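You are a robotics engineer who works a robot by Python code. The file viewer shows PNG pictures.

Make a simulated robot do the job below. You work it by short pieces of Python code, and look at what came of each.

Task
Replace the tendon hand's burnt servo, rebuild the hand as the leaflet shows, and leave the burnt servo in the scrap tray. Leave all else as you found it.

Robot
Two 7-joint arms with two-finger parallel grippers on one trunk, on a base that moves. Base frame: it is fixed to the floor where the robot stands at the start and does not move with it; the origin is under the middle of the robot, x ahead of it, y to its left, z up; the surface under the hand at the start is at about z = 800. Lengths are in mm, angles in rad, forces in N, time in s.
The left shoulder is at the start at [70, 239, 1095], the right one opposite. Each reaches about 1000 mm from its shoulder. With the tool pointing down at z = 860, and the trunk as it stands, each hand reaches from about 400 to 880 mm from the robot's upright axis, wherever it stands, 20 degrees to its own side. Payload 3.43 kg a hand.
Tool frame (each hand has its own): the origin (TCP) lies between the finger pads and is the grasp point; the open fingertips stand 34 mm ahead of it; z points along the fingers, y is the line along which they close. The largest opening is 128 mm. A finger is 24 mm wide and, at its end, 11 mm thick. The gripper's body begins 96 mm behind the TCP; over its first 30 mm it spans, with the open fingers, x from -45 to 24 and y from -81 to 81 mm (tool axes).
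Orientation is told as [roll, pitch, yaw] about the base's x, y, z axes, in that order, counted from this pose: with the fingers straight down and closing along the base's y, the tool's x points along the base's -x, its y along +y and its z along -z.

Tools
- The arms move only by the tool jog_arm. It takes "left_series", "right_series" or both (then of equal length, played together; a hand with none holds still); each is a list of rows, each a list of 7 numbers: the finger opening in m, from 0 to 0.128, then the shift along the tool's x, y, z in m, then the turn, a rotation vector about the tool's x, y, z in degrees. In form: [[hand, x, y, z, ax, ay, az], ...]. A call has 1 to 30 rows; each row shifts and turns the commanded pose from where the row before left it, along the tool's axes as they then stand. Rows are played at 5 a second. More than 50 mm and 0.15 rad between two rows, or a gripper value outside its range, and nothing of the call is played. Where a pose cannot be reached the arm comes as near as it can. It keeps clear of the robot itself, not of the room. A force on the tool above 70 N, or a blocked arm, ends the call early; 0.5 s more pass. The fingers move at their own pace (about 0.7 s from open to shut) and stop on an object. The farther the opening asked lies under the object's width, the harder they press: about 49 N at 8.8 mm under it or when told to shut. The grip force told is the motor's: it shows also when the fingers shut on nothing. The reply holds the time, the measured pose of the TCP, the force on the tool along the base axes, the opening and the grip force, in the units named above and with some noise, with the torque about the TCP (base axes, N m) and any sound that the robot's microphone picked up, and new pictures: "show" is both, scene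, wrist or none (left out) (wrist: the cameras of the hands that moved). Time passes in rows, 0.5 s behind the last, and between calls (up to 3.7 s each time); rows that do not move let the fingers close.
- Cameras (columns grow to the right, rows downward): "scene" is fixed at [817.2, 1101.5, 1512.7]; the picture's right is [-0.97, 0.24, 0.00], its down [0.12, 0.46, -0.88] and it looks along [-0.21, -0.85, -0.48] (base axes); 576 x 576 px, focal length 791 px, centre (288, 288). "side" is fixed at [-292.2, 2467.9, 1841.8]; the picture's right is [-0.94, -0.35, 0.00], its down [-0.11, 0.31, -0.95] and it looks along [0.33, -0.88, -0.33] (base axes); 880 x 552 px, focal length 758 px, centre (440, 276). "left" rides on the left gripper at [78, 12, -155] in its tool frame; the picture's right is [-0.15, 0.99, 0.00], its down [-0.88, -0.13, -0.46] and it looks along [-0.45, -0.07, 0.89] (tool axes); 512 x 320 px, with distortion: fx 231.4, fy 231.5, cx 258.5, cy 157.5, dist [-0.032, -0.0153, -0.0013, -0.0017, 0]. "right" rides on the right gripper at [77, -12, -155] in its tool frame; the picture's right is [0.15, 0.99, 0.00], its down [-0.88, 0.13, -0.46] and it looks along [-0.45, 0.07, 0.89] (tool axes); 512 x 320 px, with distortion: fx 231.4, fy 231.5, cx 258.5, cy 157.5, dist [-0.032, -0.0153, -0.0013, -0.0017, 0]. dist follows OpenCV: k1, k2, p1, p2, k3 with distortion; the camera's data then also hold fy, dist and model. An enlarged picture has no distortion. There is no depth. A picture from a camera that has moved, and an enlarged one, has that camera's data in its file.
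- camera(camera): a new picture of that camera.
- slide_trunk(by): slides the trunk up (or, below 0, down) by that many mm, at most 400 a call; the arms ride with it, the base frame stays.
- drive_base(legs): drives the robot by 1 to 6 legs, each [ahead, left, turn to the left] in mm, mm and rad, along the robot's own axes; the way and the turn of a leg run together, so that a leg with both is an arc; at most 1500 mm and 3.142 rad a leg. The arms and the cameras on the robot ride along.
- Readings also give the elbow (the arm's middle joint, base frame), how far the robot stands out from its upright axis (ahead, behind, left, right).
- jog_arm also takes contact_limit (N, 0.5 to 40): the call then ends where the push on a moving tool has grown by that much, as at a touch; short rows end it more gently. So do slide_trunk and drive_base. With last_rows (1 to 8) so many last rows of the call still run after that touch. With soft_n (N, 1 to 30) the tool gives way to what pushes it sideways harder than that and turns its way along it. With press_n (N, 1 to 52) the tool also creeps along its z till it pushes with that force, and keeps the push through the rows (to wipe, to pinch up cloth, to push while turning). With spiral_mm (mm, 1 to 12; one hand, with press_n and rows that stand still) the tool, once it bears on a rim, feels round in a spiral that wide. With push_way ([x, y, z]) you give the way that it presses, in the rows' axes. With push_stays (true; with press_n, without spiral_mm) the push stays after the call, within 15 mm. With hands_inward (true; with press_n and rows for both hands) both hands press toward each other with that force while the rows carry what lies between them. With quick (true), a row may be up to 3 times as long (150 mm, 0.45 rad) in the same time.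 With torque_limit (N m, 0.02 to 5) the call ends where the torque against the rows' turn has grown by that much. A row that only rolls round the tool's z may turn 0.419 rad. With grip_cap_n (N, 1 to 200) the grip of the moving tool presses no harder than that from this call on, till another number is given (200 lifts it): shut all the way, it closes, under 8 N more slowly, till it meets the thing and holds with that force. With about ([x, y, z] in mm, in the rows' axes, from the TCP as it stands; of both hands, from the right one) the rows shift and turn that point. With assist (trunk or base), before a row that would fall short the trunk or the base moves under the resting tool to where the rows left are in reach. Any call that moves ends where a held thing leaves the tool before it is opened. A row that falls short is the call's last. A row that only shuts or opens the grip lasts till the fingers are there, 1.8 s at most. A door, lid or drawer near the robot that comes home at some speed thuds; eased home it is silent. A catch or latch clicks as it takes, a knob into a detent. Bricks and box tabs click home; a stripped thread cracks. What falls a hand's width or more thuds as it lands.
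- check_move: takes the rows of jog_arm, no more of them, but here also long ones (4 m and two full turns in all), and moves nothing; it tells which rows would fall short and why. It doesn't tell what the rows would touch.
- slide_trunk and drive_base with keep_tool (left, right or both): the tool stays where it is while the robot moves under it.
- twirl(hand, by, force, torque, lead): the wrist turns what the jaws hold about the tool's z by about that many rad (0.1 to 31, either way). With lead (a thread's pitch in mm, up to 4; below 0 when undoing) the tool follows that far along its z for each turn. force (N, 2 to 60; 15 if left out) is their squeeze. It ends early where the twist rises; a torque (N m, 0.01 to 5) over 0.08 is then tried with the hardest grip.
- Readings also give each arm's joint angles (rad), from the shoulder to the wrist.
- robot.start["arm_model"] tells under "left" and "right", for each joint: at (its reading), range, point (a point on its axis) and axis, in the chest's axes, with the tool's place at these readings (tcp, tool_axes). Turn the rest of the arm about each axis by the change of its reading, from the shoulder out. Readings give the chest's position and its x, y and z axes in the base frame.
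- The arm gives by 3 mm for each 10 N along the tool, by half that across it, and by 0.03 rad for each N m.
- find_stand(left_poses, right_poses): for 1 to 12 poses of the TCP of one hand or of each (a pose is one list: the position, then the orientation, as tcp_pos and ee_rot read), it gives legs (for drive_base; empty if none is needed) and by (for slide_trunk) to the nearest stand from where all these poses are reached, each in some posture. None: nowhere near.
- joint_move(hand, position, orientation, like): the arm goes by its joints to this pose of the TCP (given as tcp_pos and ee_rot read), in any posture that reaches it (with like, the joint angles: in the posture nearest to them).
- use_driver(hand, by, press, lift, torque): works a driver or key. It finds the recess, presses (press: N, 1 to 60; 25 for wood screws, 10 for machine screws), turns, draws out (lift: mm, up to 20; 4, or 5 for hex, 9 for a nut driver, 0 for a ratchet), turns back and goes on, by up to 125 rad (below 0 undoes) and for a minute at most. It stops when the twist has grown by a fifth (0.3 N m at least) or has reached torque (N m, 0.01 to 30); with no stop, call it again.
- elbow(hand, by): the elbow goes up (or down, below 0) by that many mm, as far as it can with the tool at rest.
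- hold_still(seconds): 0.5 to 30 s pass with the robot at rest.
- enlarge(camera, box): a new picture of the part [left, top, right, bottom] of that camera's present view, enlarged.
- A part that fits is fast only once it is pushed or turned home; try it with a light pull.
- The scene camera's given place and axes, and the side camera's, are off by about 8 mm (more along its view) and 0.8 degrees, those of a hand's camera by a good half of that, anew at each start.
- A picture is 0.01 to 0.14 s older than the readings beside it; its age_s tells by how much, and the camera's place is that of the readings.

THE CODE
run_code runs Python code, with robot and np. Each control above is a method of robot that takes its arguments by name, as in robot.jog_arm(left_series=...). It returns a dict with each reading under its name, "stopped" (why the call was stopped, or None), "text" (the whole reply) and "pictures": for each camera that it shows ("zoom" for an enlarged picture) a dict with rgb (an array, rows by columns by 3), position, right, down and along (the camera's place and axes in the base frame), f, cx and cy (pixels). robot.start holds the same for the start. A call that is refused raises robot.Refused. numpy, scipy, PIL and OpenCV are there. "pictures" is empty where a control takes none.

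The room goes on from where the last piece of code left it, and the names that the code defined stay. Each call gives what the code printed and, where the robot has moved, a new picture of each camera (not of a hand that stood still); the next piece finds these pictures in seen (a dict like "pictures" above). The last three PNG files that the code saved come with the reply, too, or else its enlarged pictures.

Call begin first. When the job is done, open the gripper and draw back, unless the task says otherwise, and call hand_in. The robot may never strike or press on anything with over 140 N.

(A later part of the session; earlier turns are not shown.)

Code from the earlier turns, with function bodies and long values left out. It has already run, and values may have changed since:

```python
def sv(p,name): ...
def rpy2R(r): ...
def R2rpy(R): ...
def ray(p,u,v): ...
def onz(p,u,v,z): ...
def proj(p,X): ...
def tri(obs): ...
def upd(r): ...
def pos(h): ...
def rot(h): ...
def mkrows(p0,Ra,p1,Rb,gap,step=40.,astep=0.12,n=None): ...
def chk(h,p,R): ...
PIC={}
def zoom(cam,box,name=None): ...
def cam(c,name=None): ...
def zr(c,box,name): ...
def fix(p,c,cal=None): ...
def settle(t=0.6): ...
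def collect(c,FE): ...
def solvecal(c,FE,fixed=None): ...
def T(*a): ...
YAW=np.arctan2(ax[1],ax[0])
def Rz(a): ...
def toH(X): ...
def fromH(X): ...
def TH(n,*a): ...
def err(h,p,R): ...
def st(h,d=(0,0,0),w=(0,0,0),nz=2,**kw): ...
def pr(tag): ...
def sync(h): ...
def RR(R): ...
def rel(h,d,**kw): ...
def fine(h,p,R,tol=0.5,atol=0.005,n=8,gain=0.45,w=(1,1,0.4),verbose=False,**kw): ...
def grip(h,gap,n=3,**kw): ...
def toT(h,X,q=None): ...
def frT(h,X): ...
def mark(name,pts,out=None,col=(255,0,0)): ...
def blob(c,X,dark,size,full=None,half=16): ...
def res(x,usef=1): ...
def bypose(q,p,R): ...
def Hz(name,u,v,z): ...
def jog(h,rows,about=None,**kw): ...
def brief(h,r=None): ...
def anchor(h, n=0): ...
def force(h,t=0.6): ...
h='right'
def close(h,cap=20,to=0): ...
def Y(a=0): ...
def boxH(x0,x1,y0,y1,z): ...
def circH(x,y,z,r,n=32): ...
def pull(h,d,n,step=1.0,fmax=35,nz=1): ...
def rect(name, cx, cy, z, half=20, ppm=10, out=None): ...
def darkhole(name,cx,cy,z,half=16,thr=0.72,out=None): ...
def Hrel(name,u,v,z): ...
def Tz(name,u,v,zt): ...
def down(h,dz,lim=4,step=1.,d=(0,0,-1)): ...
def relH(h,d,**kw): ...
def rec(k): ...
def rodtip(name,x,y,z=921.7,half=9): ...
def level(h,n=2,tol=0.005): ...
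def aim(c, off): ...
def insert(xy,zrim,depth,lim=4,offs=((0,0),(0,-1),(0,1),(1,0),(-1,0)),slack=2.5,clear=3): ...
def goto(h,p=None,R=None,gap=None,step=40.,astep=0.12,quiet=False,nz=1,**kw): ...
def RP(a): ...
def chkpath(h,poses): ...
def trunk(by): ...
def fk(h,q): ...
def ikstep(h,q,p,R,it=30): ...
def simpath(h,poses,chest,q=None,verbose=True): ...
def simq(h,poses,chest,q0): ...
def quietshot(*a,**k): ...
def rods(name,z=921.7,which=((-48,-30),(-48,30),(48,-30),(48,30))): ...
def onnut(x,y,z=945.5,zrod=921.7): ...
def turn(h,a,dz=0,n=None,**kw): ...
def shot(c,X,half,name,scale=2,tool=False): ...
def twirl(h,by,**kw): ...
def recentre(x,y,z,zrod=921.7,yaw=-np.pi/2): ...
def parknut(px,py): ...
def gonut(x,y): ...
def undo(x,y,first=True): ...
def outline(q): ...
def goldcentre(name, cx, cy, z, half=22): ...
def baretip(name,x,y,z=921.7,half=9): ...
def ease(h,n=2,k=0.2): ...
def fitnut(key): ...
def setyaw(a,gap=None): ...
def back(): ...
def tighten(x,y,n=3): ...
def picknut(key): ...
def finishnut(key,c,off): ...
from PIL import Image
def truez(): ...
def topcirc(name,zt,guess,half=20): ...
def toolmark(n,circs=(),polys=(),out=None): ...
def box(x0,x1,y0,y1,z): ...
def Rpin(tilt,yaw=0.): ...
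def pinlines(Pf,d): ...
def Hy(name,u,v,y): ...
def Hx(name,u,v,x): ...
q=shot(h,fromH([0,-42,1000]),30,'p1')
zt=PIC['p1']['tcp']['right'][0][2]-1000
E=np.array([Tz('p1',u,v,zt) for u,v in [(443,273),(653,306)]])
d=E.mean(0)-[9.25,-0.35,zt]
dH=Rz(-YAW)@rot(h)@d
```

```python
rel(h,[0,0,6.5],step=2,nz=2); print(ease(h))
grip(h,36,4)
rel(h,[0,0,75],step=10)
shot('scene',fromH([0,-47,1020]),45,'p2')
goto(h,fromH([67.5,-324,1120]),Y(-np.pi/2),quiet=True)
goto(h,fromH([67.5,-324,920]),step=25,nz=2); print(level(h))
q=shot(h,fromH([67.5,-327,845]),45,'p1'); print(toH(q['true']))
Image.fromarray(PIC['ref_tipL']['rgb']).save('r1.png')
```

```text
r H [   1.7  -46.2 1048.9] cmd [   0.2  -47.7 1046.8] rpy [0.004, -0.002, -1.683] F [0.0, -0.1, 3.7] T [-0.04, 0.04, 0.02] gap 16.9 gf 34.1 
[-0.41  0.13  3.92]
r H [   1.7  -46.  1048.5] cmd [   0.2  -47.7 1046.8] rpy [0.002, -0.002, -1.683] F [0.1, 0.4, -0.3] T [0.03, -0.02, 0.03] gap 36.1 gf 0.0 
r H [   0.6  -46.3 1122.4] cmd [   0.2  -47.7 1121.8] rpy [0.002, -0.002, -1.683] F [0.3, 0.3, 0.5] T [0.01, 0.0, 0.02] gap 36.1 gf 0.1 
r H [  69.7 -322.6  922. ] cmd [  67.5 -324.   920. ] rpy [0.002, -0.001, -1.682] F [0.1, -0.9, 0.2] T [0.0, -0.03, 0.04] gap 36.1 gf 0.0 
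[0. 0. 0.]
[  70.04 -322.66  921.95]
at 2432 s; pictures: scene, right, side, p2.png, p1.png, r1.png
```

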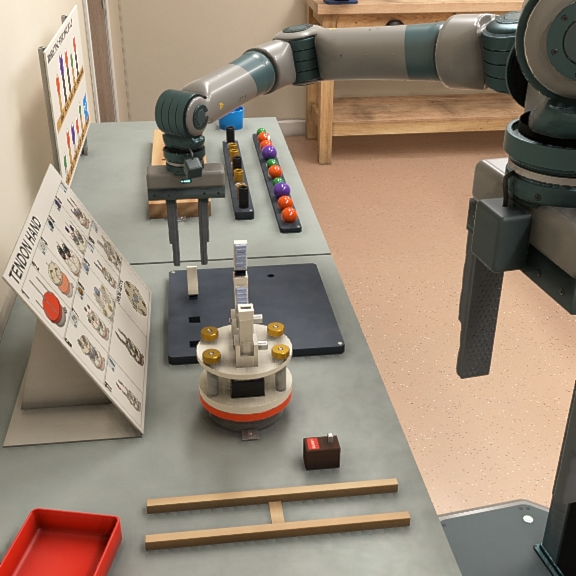

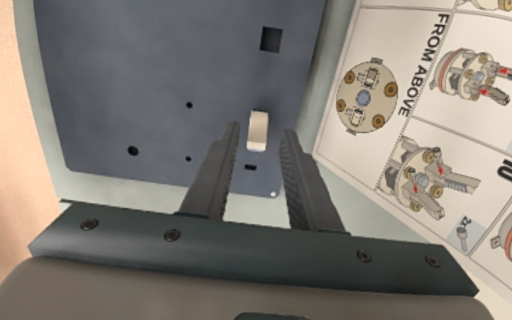

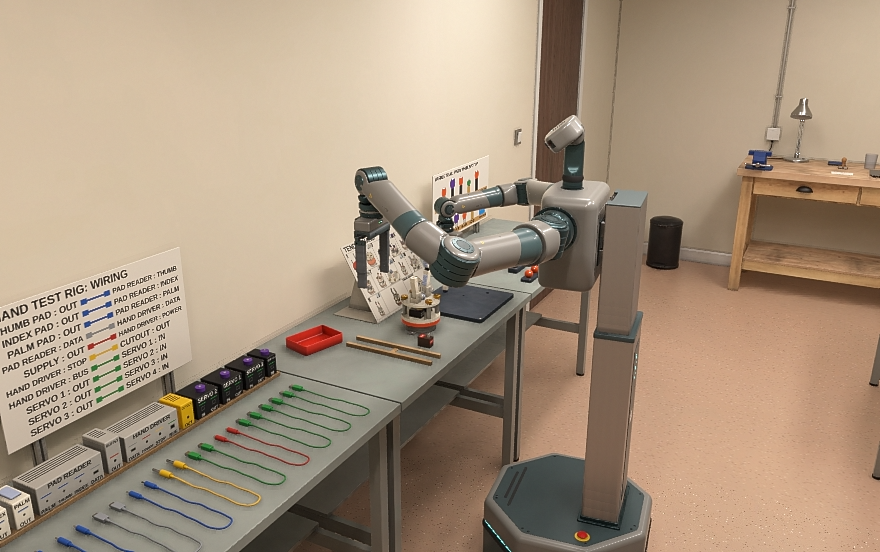

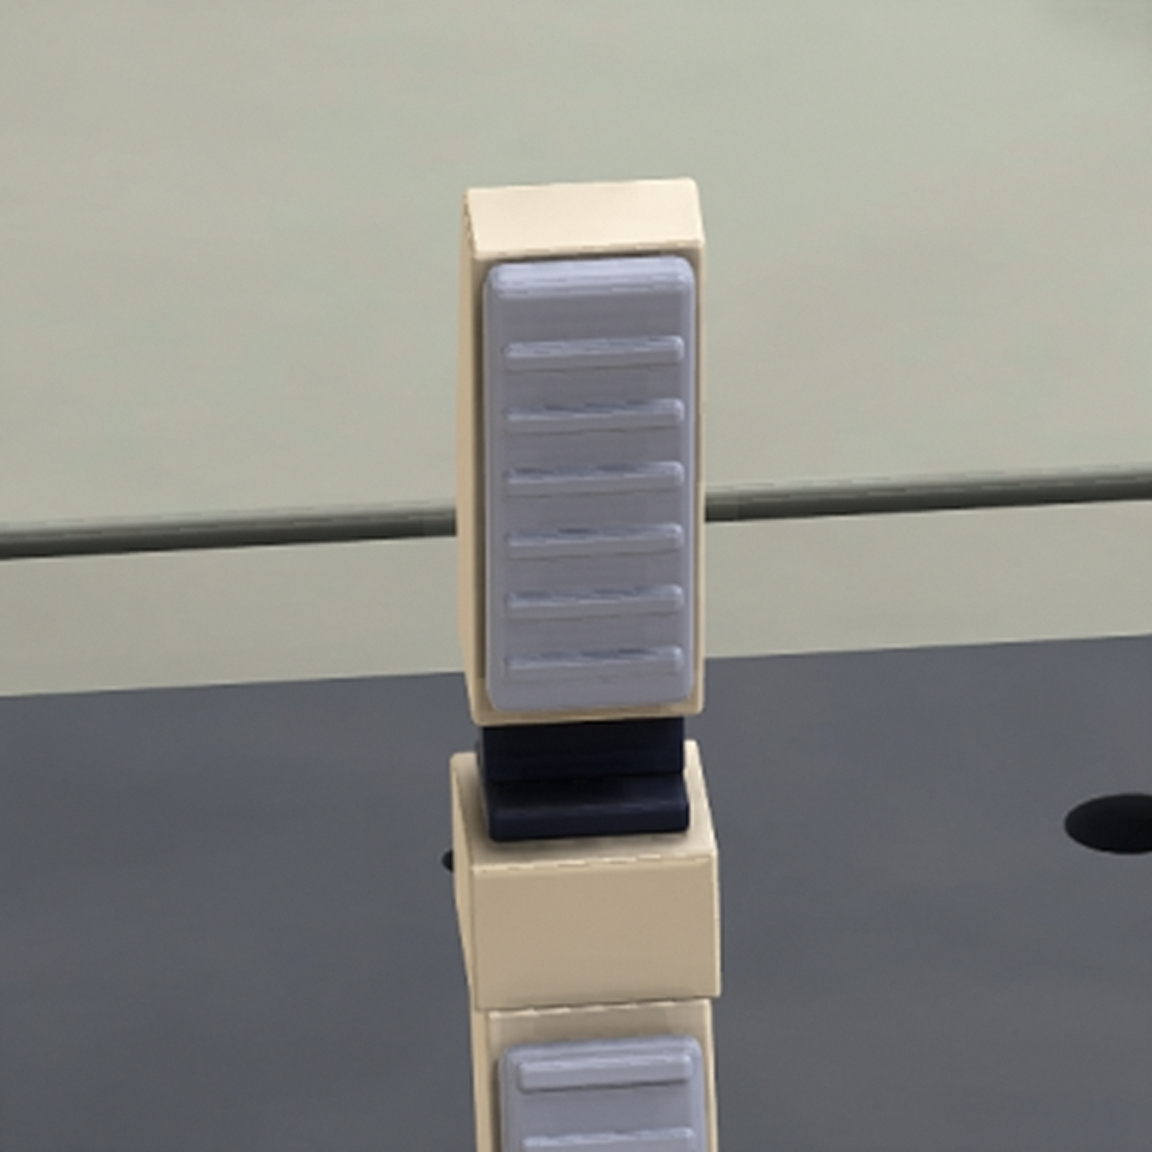

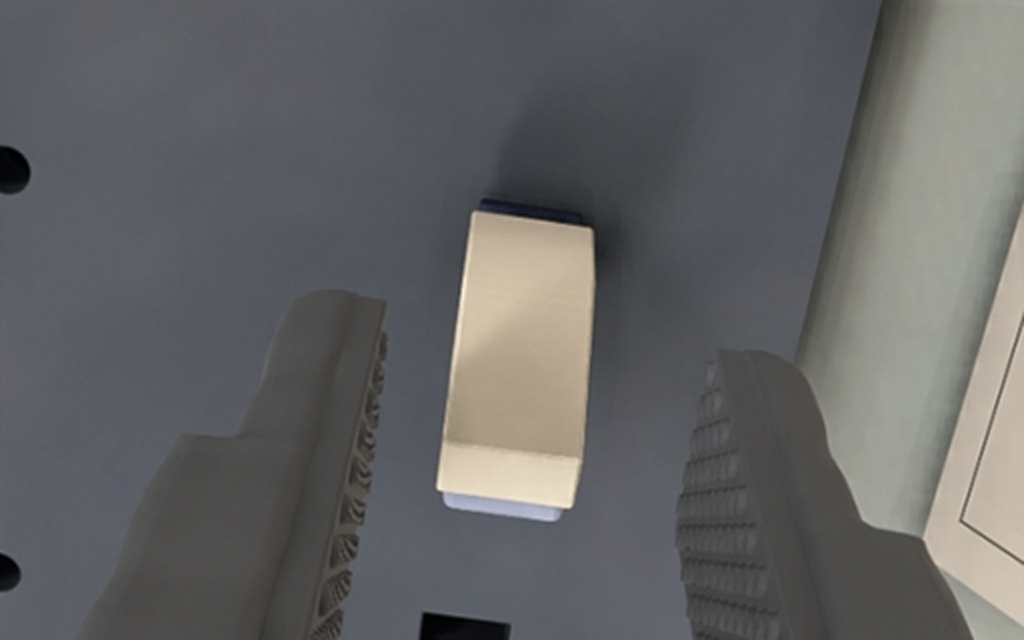

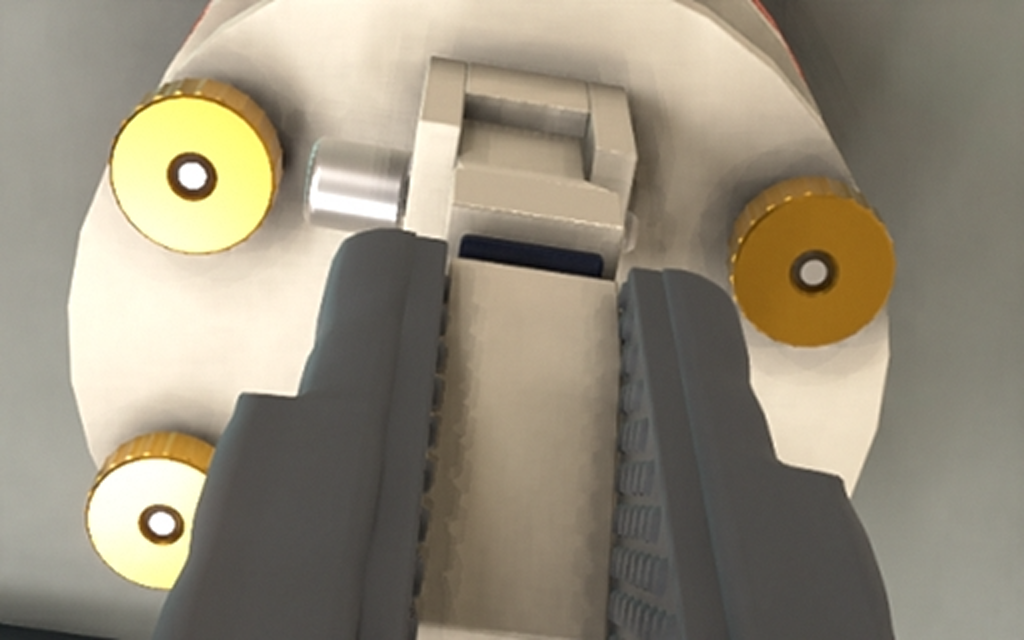

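```python
refL=np.array([Tz('ref_tipL',u,v,48) for u,v in [(462,235),(603,256)]]); refLb=np.array([Tz('ref_tipL',u,v,39) for u,v in [(451,258),(616,281)]]); refLl=np.array([Tz('ref_tipL',u,v,50) for u,v in [(452,202),(625,228)]])
print(refL.round(1),refLb.round(1),refLl.round(1))
P=np.array([Hz('p1',u,v,817.4) for u,v in [(481,199),(583,213)]]); Pb=np.array([Hz('p1',u,v,826.4) for u,v in [(472,211),(594,228)]]); print(P.round(1),Pb.round(1))
xy=aim(Pb.mean(0),refLb.mean(0)); print(xy,aim(P.mean(0),refL.mean(0)))
goto(h,fromH([*xy,920]),quiet=True)
goto(h,fromH([*xy,870]),step=6,contact_limit=3,nz=2)
z=truez(); rel(h,[0,0,865.4-z],step=3,contact_limit=3,nz=2)
q=shot(h,[-5,0,20],35,'p1',tool=True); print(toH(q['true']))
toolmark('p1',polys=[refL,refLb])
```

```text
[[ 7.9 -8.1 48. ]
 [ 7.9  7.5 48. ]] [[ 8.3 -9.1 39. ]
 [ 8.5  8.5 39. ]] [[10.8 -9.7 50. ]
 [10.8  9.6 50. ]]
[[  58.4 -318.5  817.4]
 [  74.  -318.4  817.4]] [[  57.2 -318.   826.4]
 [  75.3 -317.9  826.4]]
[  66.42 -326.23] [  66.32 -326.26]
r H [  68.  -324.4  871.2] cmd [  66.4 -326.2  870. ] rpy [0.003, -0.002, -1.691] F [-0.6, 0.3, -0.6] T [-0.03, -0.04, 0.01] gap 36.1 gf 0.0 
r H [  69.6 -325.7  864. ] cmd [  66.4 -326.2  863.9] rpy [0.003, -0.002, -1.691] F [-0.4, -0.7, -0.4] T [-0.01, 0.03, 0.01] gap 36.1 gf 0.0 
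[  69.71 -325.01  864.6 ]
at 2437 s; pictures: scene, right, side, p1.png
```

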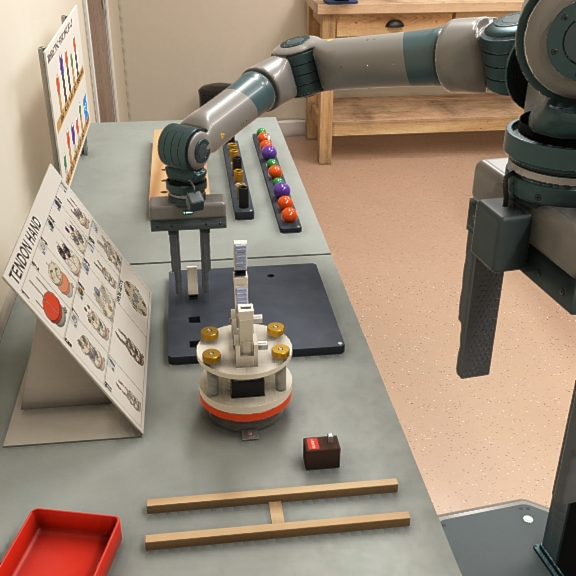

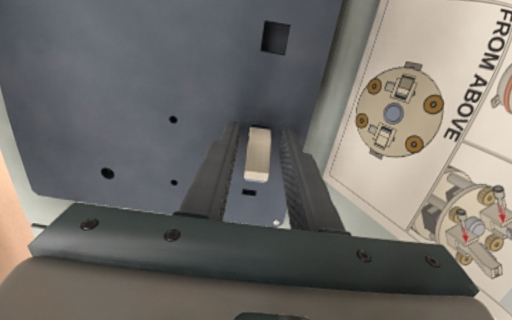

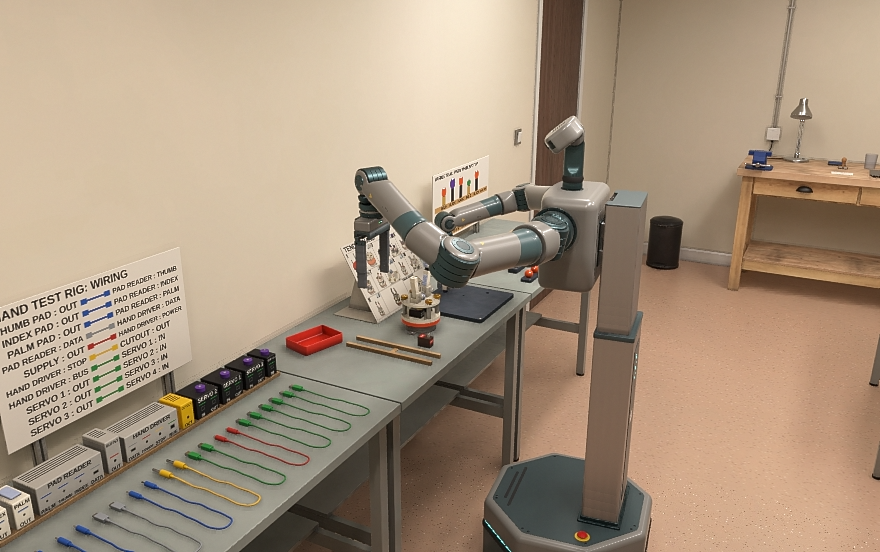

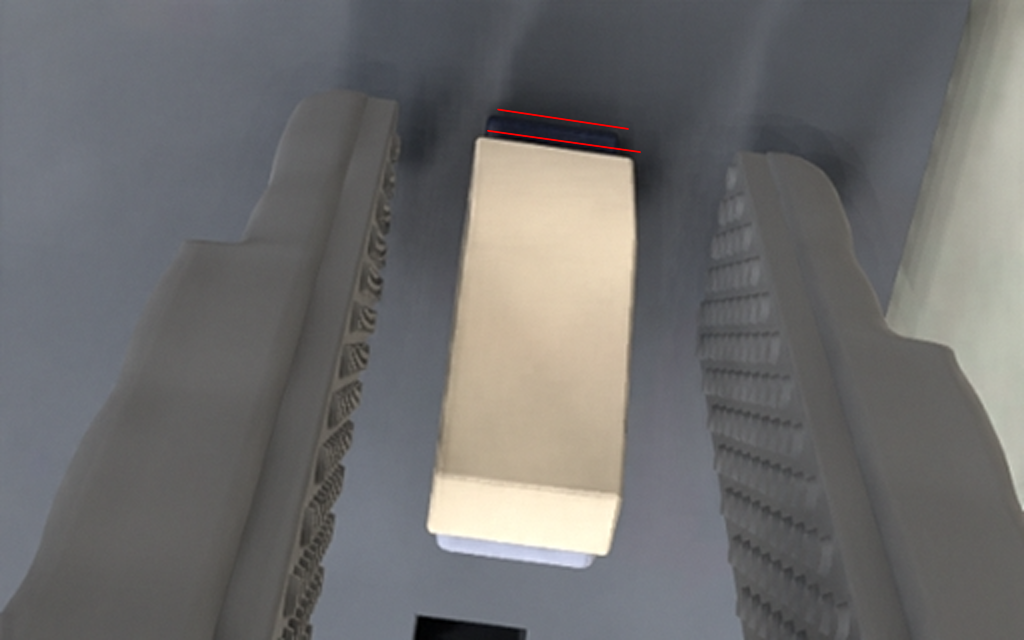

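```python
relH(h,[-1.0,-0.6,0.3],nz=2,quiet=True)
close(h,40); print(ease(h))
pull(h,[0,0,1],6,2.0,fmax=12)
rel(h,[0,0,75],step=12,nz=2)
q=shot(h,[-5,0,20],35,'p1',tool=True); toolmark('p1',polys=[refL,refLb])
```

```text
r H [  67.7 -324.8  865.3] cmd [  65.4 -326.8  864.2] rpy [0.0, 0.001, -1.691] F [-0.2, -1.7, -1.2] T [-0.14, 0.03, -0.04] gap 17.2 gf 33.5 
[-0.1   0.23 -0.28]
0 H [  68.  -325.3  869. ] cmd [  65.4 -327.1  866.2] F(H) [-0.3 -0.1 -0.6] T [-0.04  0.02  0.  ] gap 17.2
1 H [  68.  -324.5  869. ] cmd [  65.4 -327.1  868.2] F(H) [ 0.3  0.  -0.6] T [-0.05 -0.01 -0.01] gap 17.2
2 H [  67.2 -324.7  871.9] cmd [  65.4 -327.1  870.2] F(H) [ 1.  -0.6 -0.4] T [-0.01 -0.    0.02] gap 17.2
3 H [  68.4 -324.8  873.7] cmd [  65.4 -327.1  872.2] F(H) [ 0.8 -1.1 -1.3] T [-0.04 -0.03 -0.03] gap 17.2
4 H [  66.9 -326.   874.5] cmd [  65.4 -327.1  874.2] F(H) [ 0.4  0.3 -1.1] T [-0.02 -0.03 -0.02] gap 17.2
5 H [  68.1 -326.6  876.6] cmd [  65.4 -327.1  876.2] F(H) [0.2 0.3 0.1] T [ 0.01  0.02 -0.02] gap 17.2
r H [  67.4 -326.3  952.6] cmd [  65.4 -327.1  951.2] rpy [0.0, 0.003, -1.691] F [0.8, -0.1, -0.2] T [0.0, 0.02, 0.02] gap 17.2 gf 33.5
at 2447 s; pictures: scene, right, side, p1.png
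```

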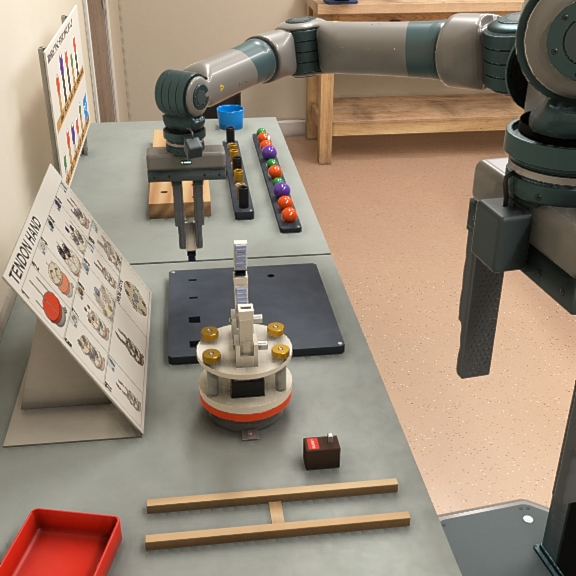

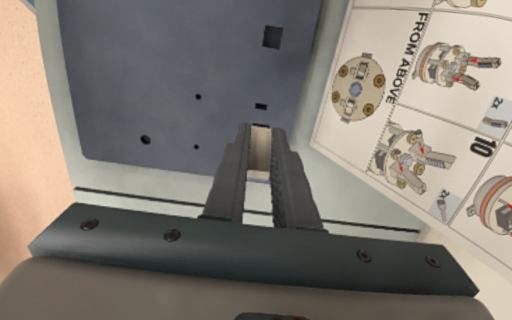

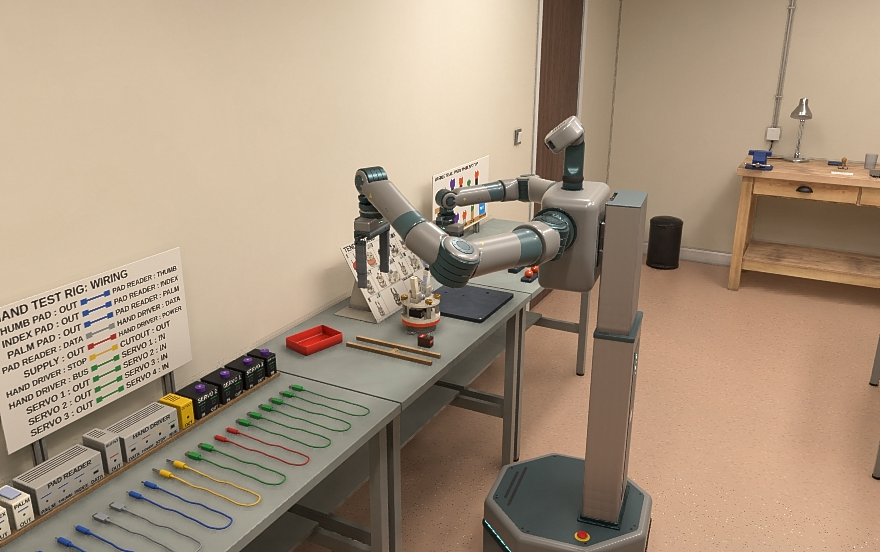

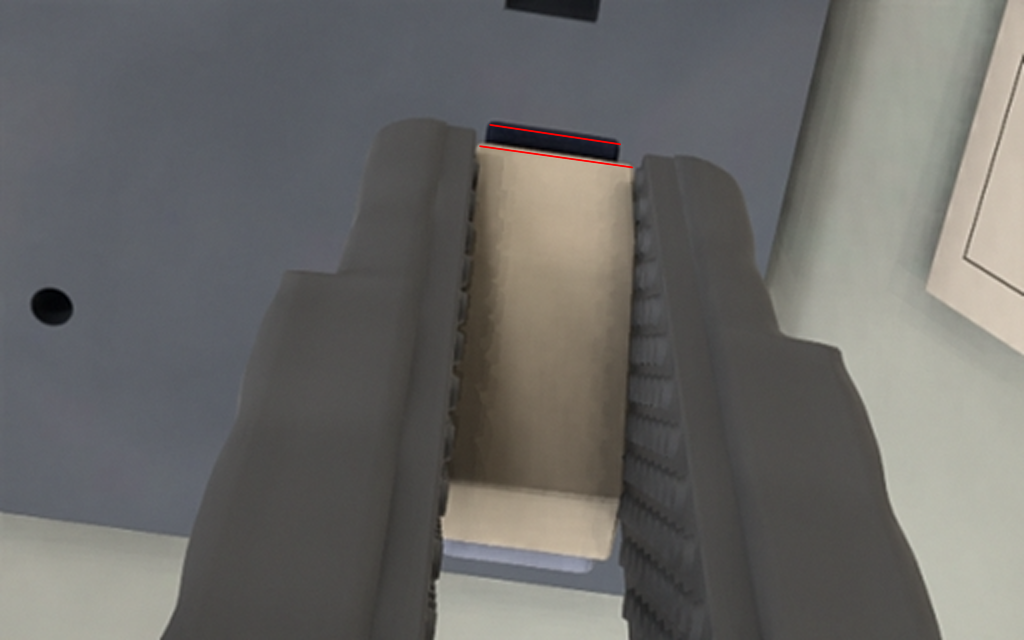

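```python
goto(h,fromH([66,-326,1135]),quiet=True)
goto(h,fromH([66,-100,1135]),quiet=True)
goto(h,fromH([1,47,1135]),Y(-np.pi/2),quiet=True,nz=2)
goto(h,fromH([1,47,1067]),step=8,nz=2,contact_limit=3); print(level(h))
q=shot(h,fromH([0,52,1000]),30,'p1'); print(toH(q['true']))
shot('scene',fromH([0,48,1005]),25,'p2')
```

```text
r H [   3.8   49.5 1069. ] cmd [   1.   47. 1067.] rpy [0.0, 0.003, -1.691] F [-1.0, 0.6, -0.7] T [0.0, -0.02, 0.0] gap 17.2 gf 33.5 
[-0. -0. -0.]
[   3.57   49.31 1069.22]
at 2457 s; pictures: scene, right, side, p1.png, p2.png
```

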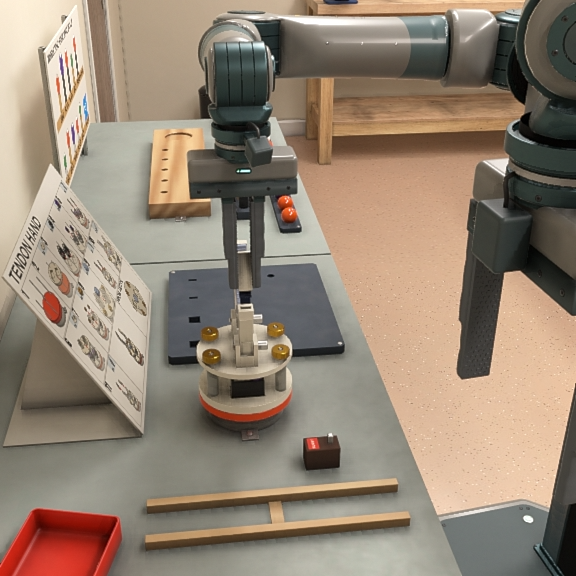

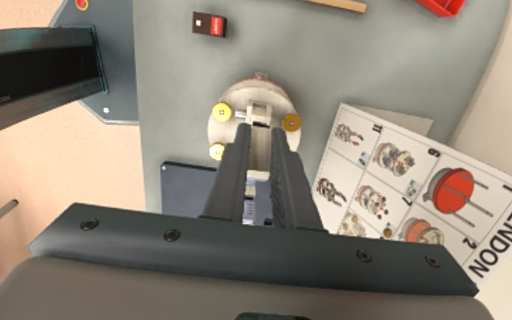

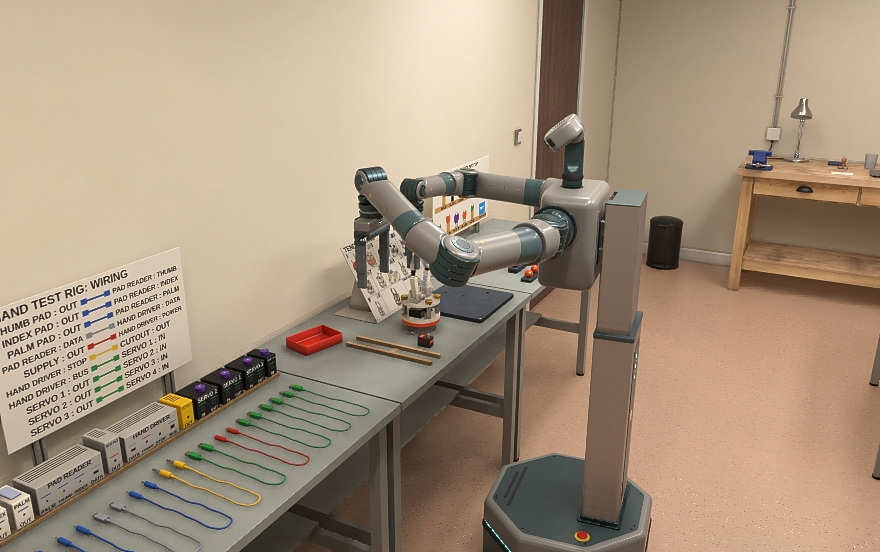

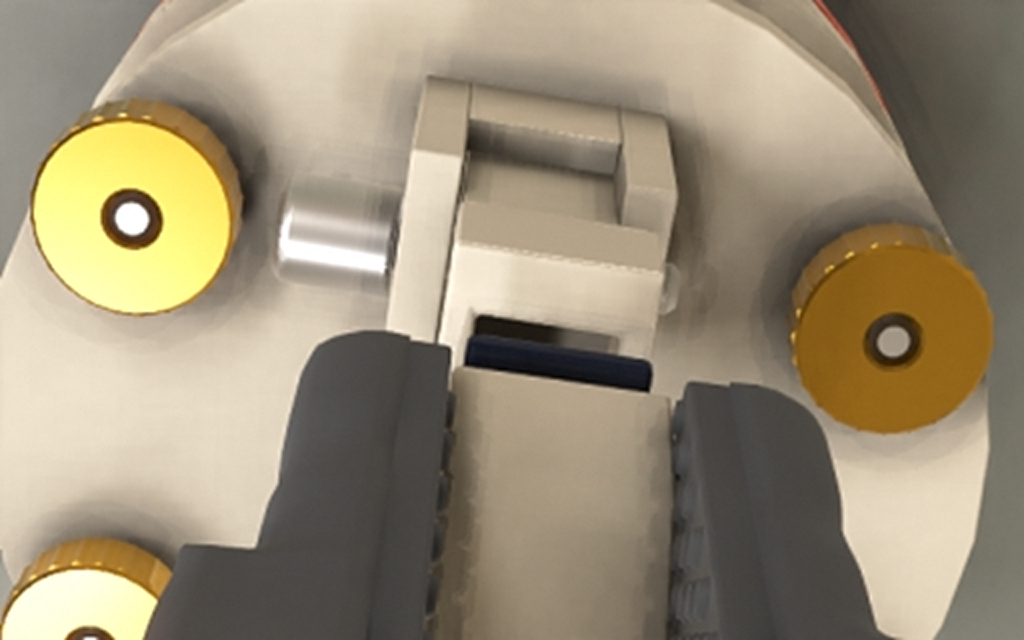

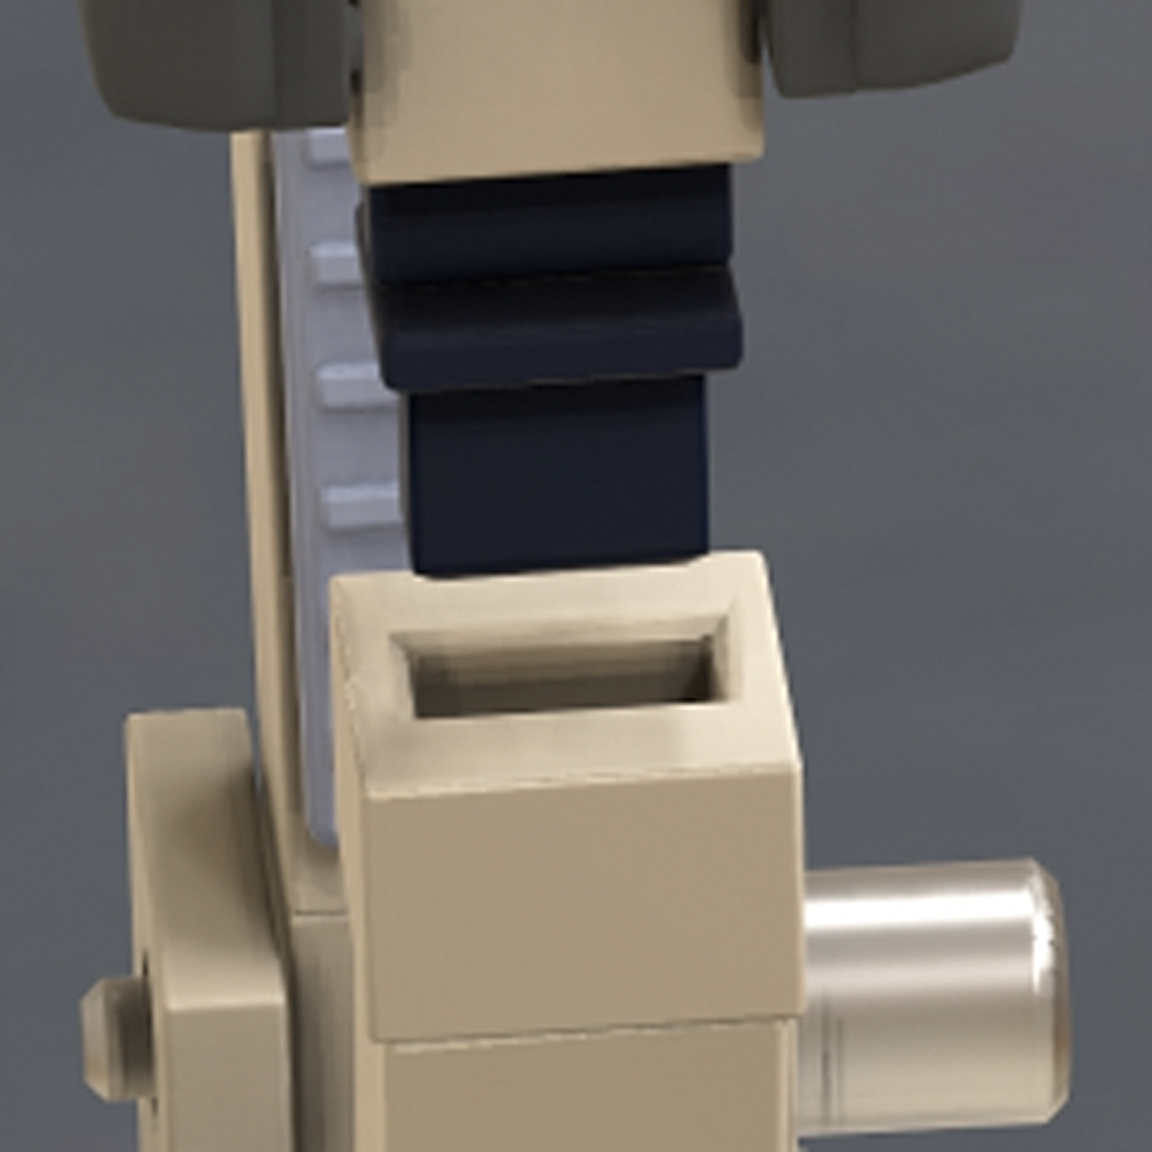

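```python
zt=PIC['p1']['tcp']['right'][0][2]-1000
E=np.array([Tz('p1',u,v,zt) for u,v in [(454,238),(663,271)]]); print(E.round(1))
d=E.mean(0)-[11.15,-0.1,zt]; dH=Rz(-YAW)@rot(h)@d; print(dH)
relH(h,[dH[0],dH[1],1062.5-(zt+1000)],step=2,nz=2,contact_limit=3)
q=shot(h,fromH([0,52,1000]),30,'p1'); print(toH(q['true']))
shot('scene',fromH([0,48,1005]),25,'p2')
```

```text
[[ 10.  -10.4  68.9]
 [  9.9   9.   68.9]]
[-0.64 -1.18 -0.  ]
r H [   3.4   46.3 1063.6] cmd [   0.4   45.8 1060.6] rpy [-0.001, 0.002, -1.682] F [-0.6, -0.6, -0.1] T [-0.01, 0.0, 0.0] gap 17.2 gf 33.6 
[   3.39   47.02 1063.47]
at 2459 s; pictures: scene, right, side, p1.png, p2.png
```

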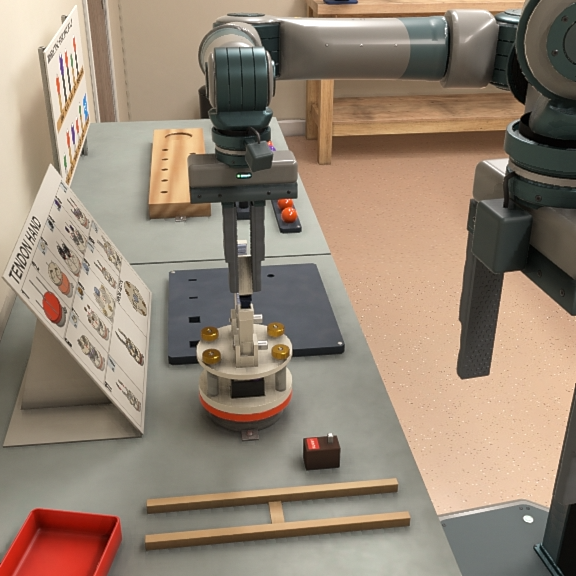

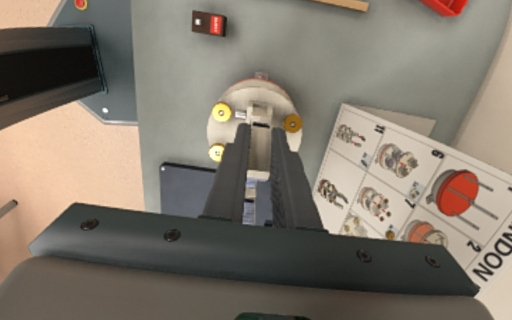

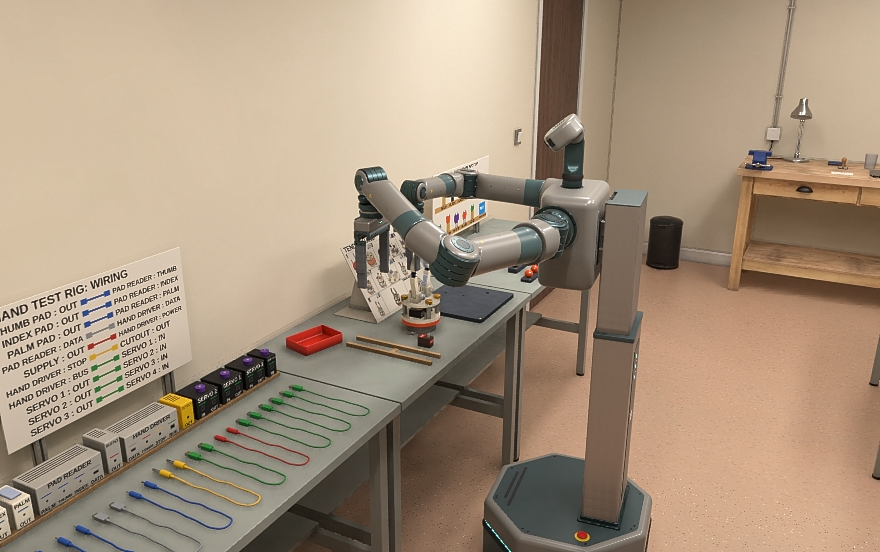

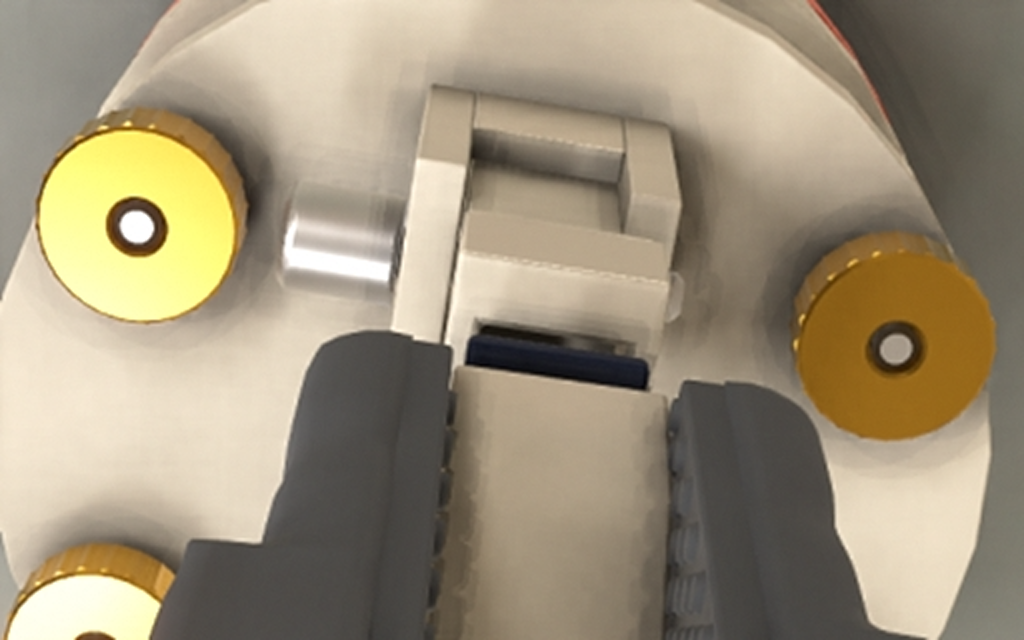

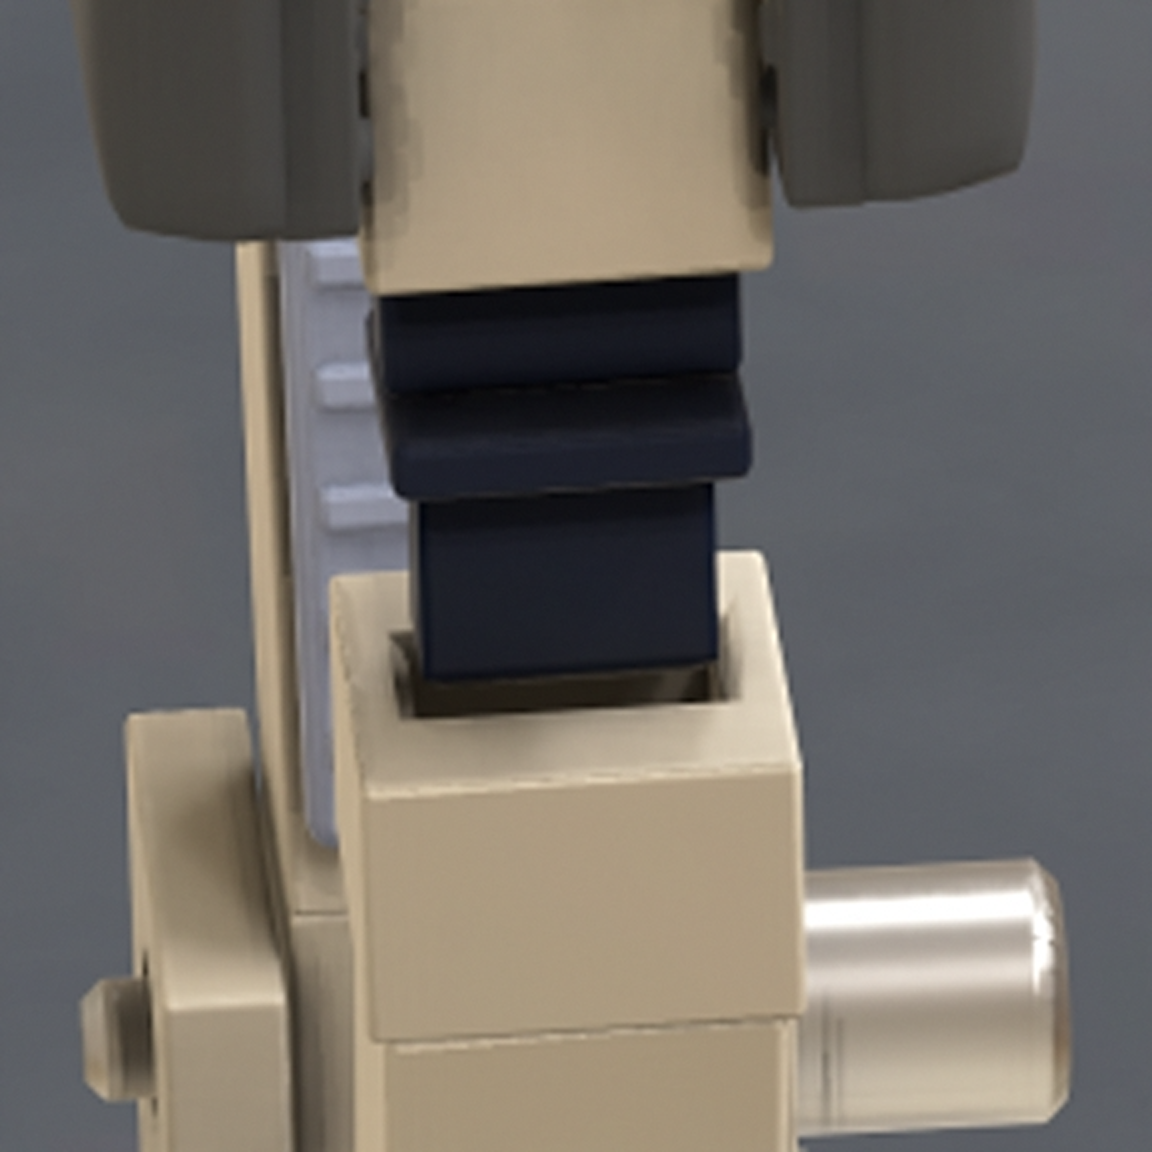

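```python
zt=PIC['p1']['tcp']['right'][0][2]-1000
E=np.array([Tz('p1',u,v,zt) for u,v in [(458,249),(669,283)]]); print(E.round(1),zt)
d=E.mean(0)-[11.15,-0.1,zt]; dH=Rz(-YAW)@rot(h)@d; print(dH)
relH(h,[0.35,dH[1],0],nz=2,quiet=True)
pull(h,[0,0,-1],12,1.0,fmax=6,nz=1)
shot('scene',fromH([0,48,1005]),25,'p2')
```

```text
[[ 11.1 -10.1  63. ]
 [ 10.8   9.4  63. ]] 63.03862167099942
[-0.27 -0.2  -0.  ]
0 H [   1.8   46.2 1061.3] cmd [   0.7   45.6 1059.6] F(H) [ 0.6 -0.3 -0.2] T [ 0.01 -0.03  0.03] gap 17.2
1 H [   3.3   45.9 1059.8] cmd [   0.7   45.6 1058.6] F(H) [ 0.6 -0.2  0.2] T [-0.    0.01  0.01] gap 17.2
2 H [   4.    46.6 1059.8] cmd [   0.7   45.6 1057.6] F(H) [0.4 0.1 1.6] T [0.04 0.01 0.01] gap 17.2
3 H [   2.    46.8 1060.3] cmd [   0.7   45.6 1056.6] F(H) [0.2 0.7 3.1] T [ 0.03 -0.01 -0.01] gap 17.2
4 H [   2.8   47.1 1059.5] cmd [   0.7   45.6 1055.6] F(H) [0.2 1.  3.4] T [0.05 0.01 0.02] gap 17.2
5 H [   2.6   46.7 1059.1] cmd [   0.7   45.6 1054.6] F(H) [0.6 0.8 3.6] T [ 0.05 -0.03 -0.01] gap 17.2
6 H [   3.7   47.4 1057.6] cmd [   0.7   45.6 1053.6] F(H) [-0.7  0.2  3.7] T [0.04 0.02 0.  ] gap 17.2
7 H [   3.5   47.7 1057.3] cmd [   0.7   45.6 1052.6] F(H) [-1.   0.2  3.9] T [0.04 0.02 0.02] gap 17.2
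8 H [   1.4   47.8 1055.4] cmd [   0.7   45.6 1051.6] F(H) [-0.2 -0.   5.9] T [ 0.01  0.   -0.02] gap 17.2
9 H [   2.5   47.3 1053.8] cmd [   0.7   45.6 1050.6] F(H) [0.1 0.4 7.9] T [ 0.06 -0.01 -0.02] gap 17.2
halt
at 2465 s; pictures: scene, right, side, p2.png
```

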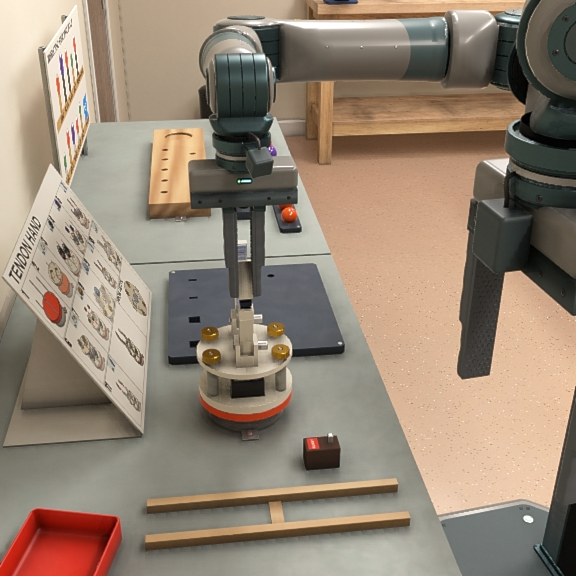

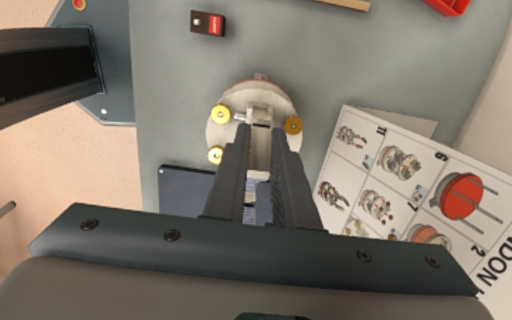

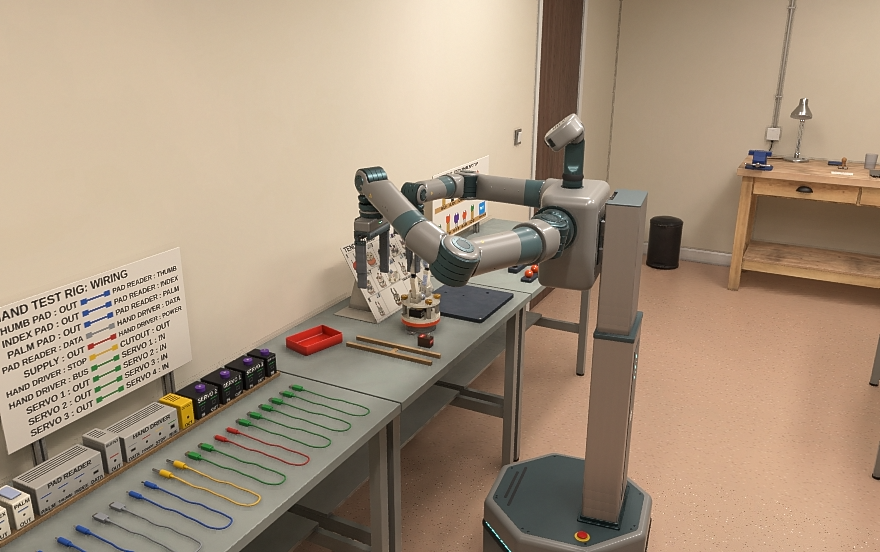

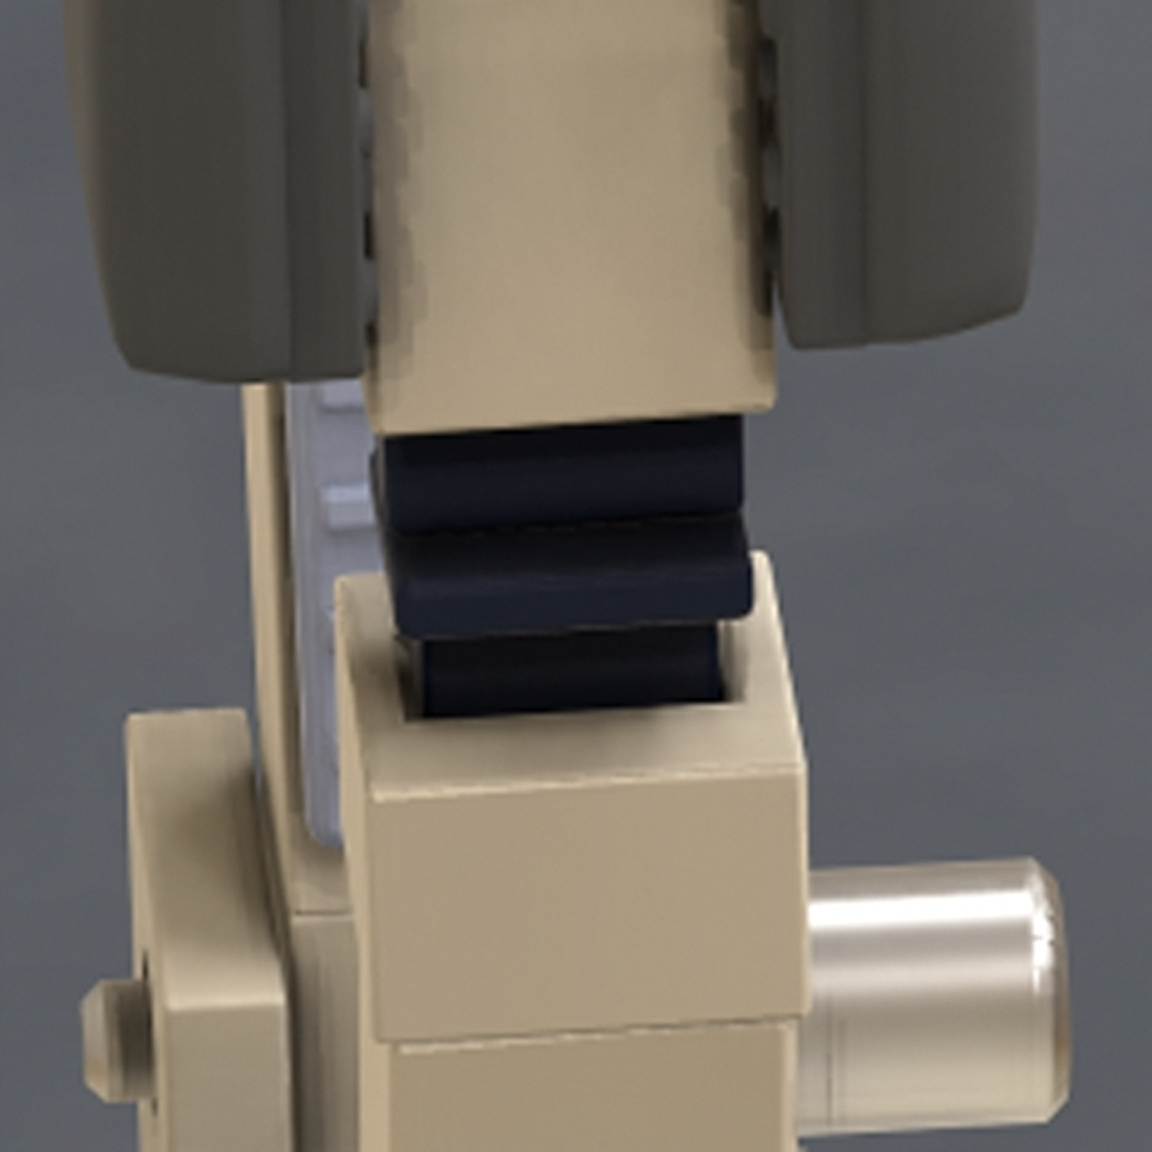

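```python
relH(h,[0.2,0,0],quiet=True)
pull(h,[0,0,-1],13,1.0,fmax=15.5,nz=1)
shot('scene',fromH([0,48,1005]),25,'p2')
```

```text
0 H [   3.3   47.7 1054. ] cmd [   0.9   45.6 1049.6] F(H) [ 0.  -0.2  8.6] T [ 0.01 -0.01  0.01] gap 17.2
1 H [   3.6   47.5 1053.9] cmd [   0.9   45.6 1048.6] F(H) [-0.7 -0.1  8.7] T [0.04 0.02 0.02] gap 17.2
2 H [   3.7   47.5 1053.5] cmd [   0.9   45.6 1047.6] F(H) [-0.4  0.2  9.9] T [0.04 0.03 0.01] gap 17.2
3 H [   2.9   47.9 1053.6] cmd [   0.9   45.6 1046.6] F(H) [-0.7  0.2 12.3] T [0.04 0.08 0.04] gap 17.2
  extra {'heard': 'snap'}
4 H [   3.    47.4 1052. ] cmd [   0.9   45.6 1045.6] F(H) [-1.6  0.8  9.5] T [ 0.01  0.04 -0.02] gap 17.2
5 H [   3.1   46.5 1049.9] cmd [   0.9   45.6 1044.6] F(H) [0.5 0.6 9.6] T [0.04 0.09 0.01] gap 17.2
6 H [   3.    46.5 1049.7] cmd [   0.9   45.6 1043.6] F(H) [-0.5 -0.5 11. ] T [ 0.07  0.04 -0.01] gap 17.2
7 H [   2.9   46.4 1049.7] cmd [   0.9   45.6 1042.6] F(H) [-0.5  0.  11.6] T [ 0.02 -0.02  0.01] gap 17.2
8 H [   2.9   46.4 1049.7] cmd [   0.9   45.6 1041.6] F(H) [ 0.2  1.4 13. ] T [-0.01 -0.    0.  ] gap 17.2
9 H [   2.9   46.4 1049.7] cmd [   0.9   45.6 1040.6] F(H) [-0.4  0.3 15.9] T [0.02 0.   0.  ] gap 17.2
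halt
at 2471 s; pictures: scene, right, side, p2.png
```

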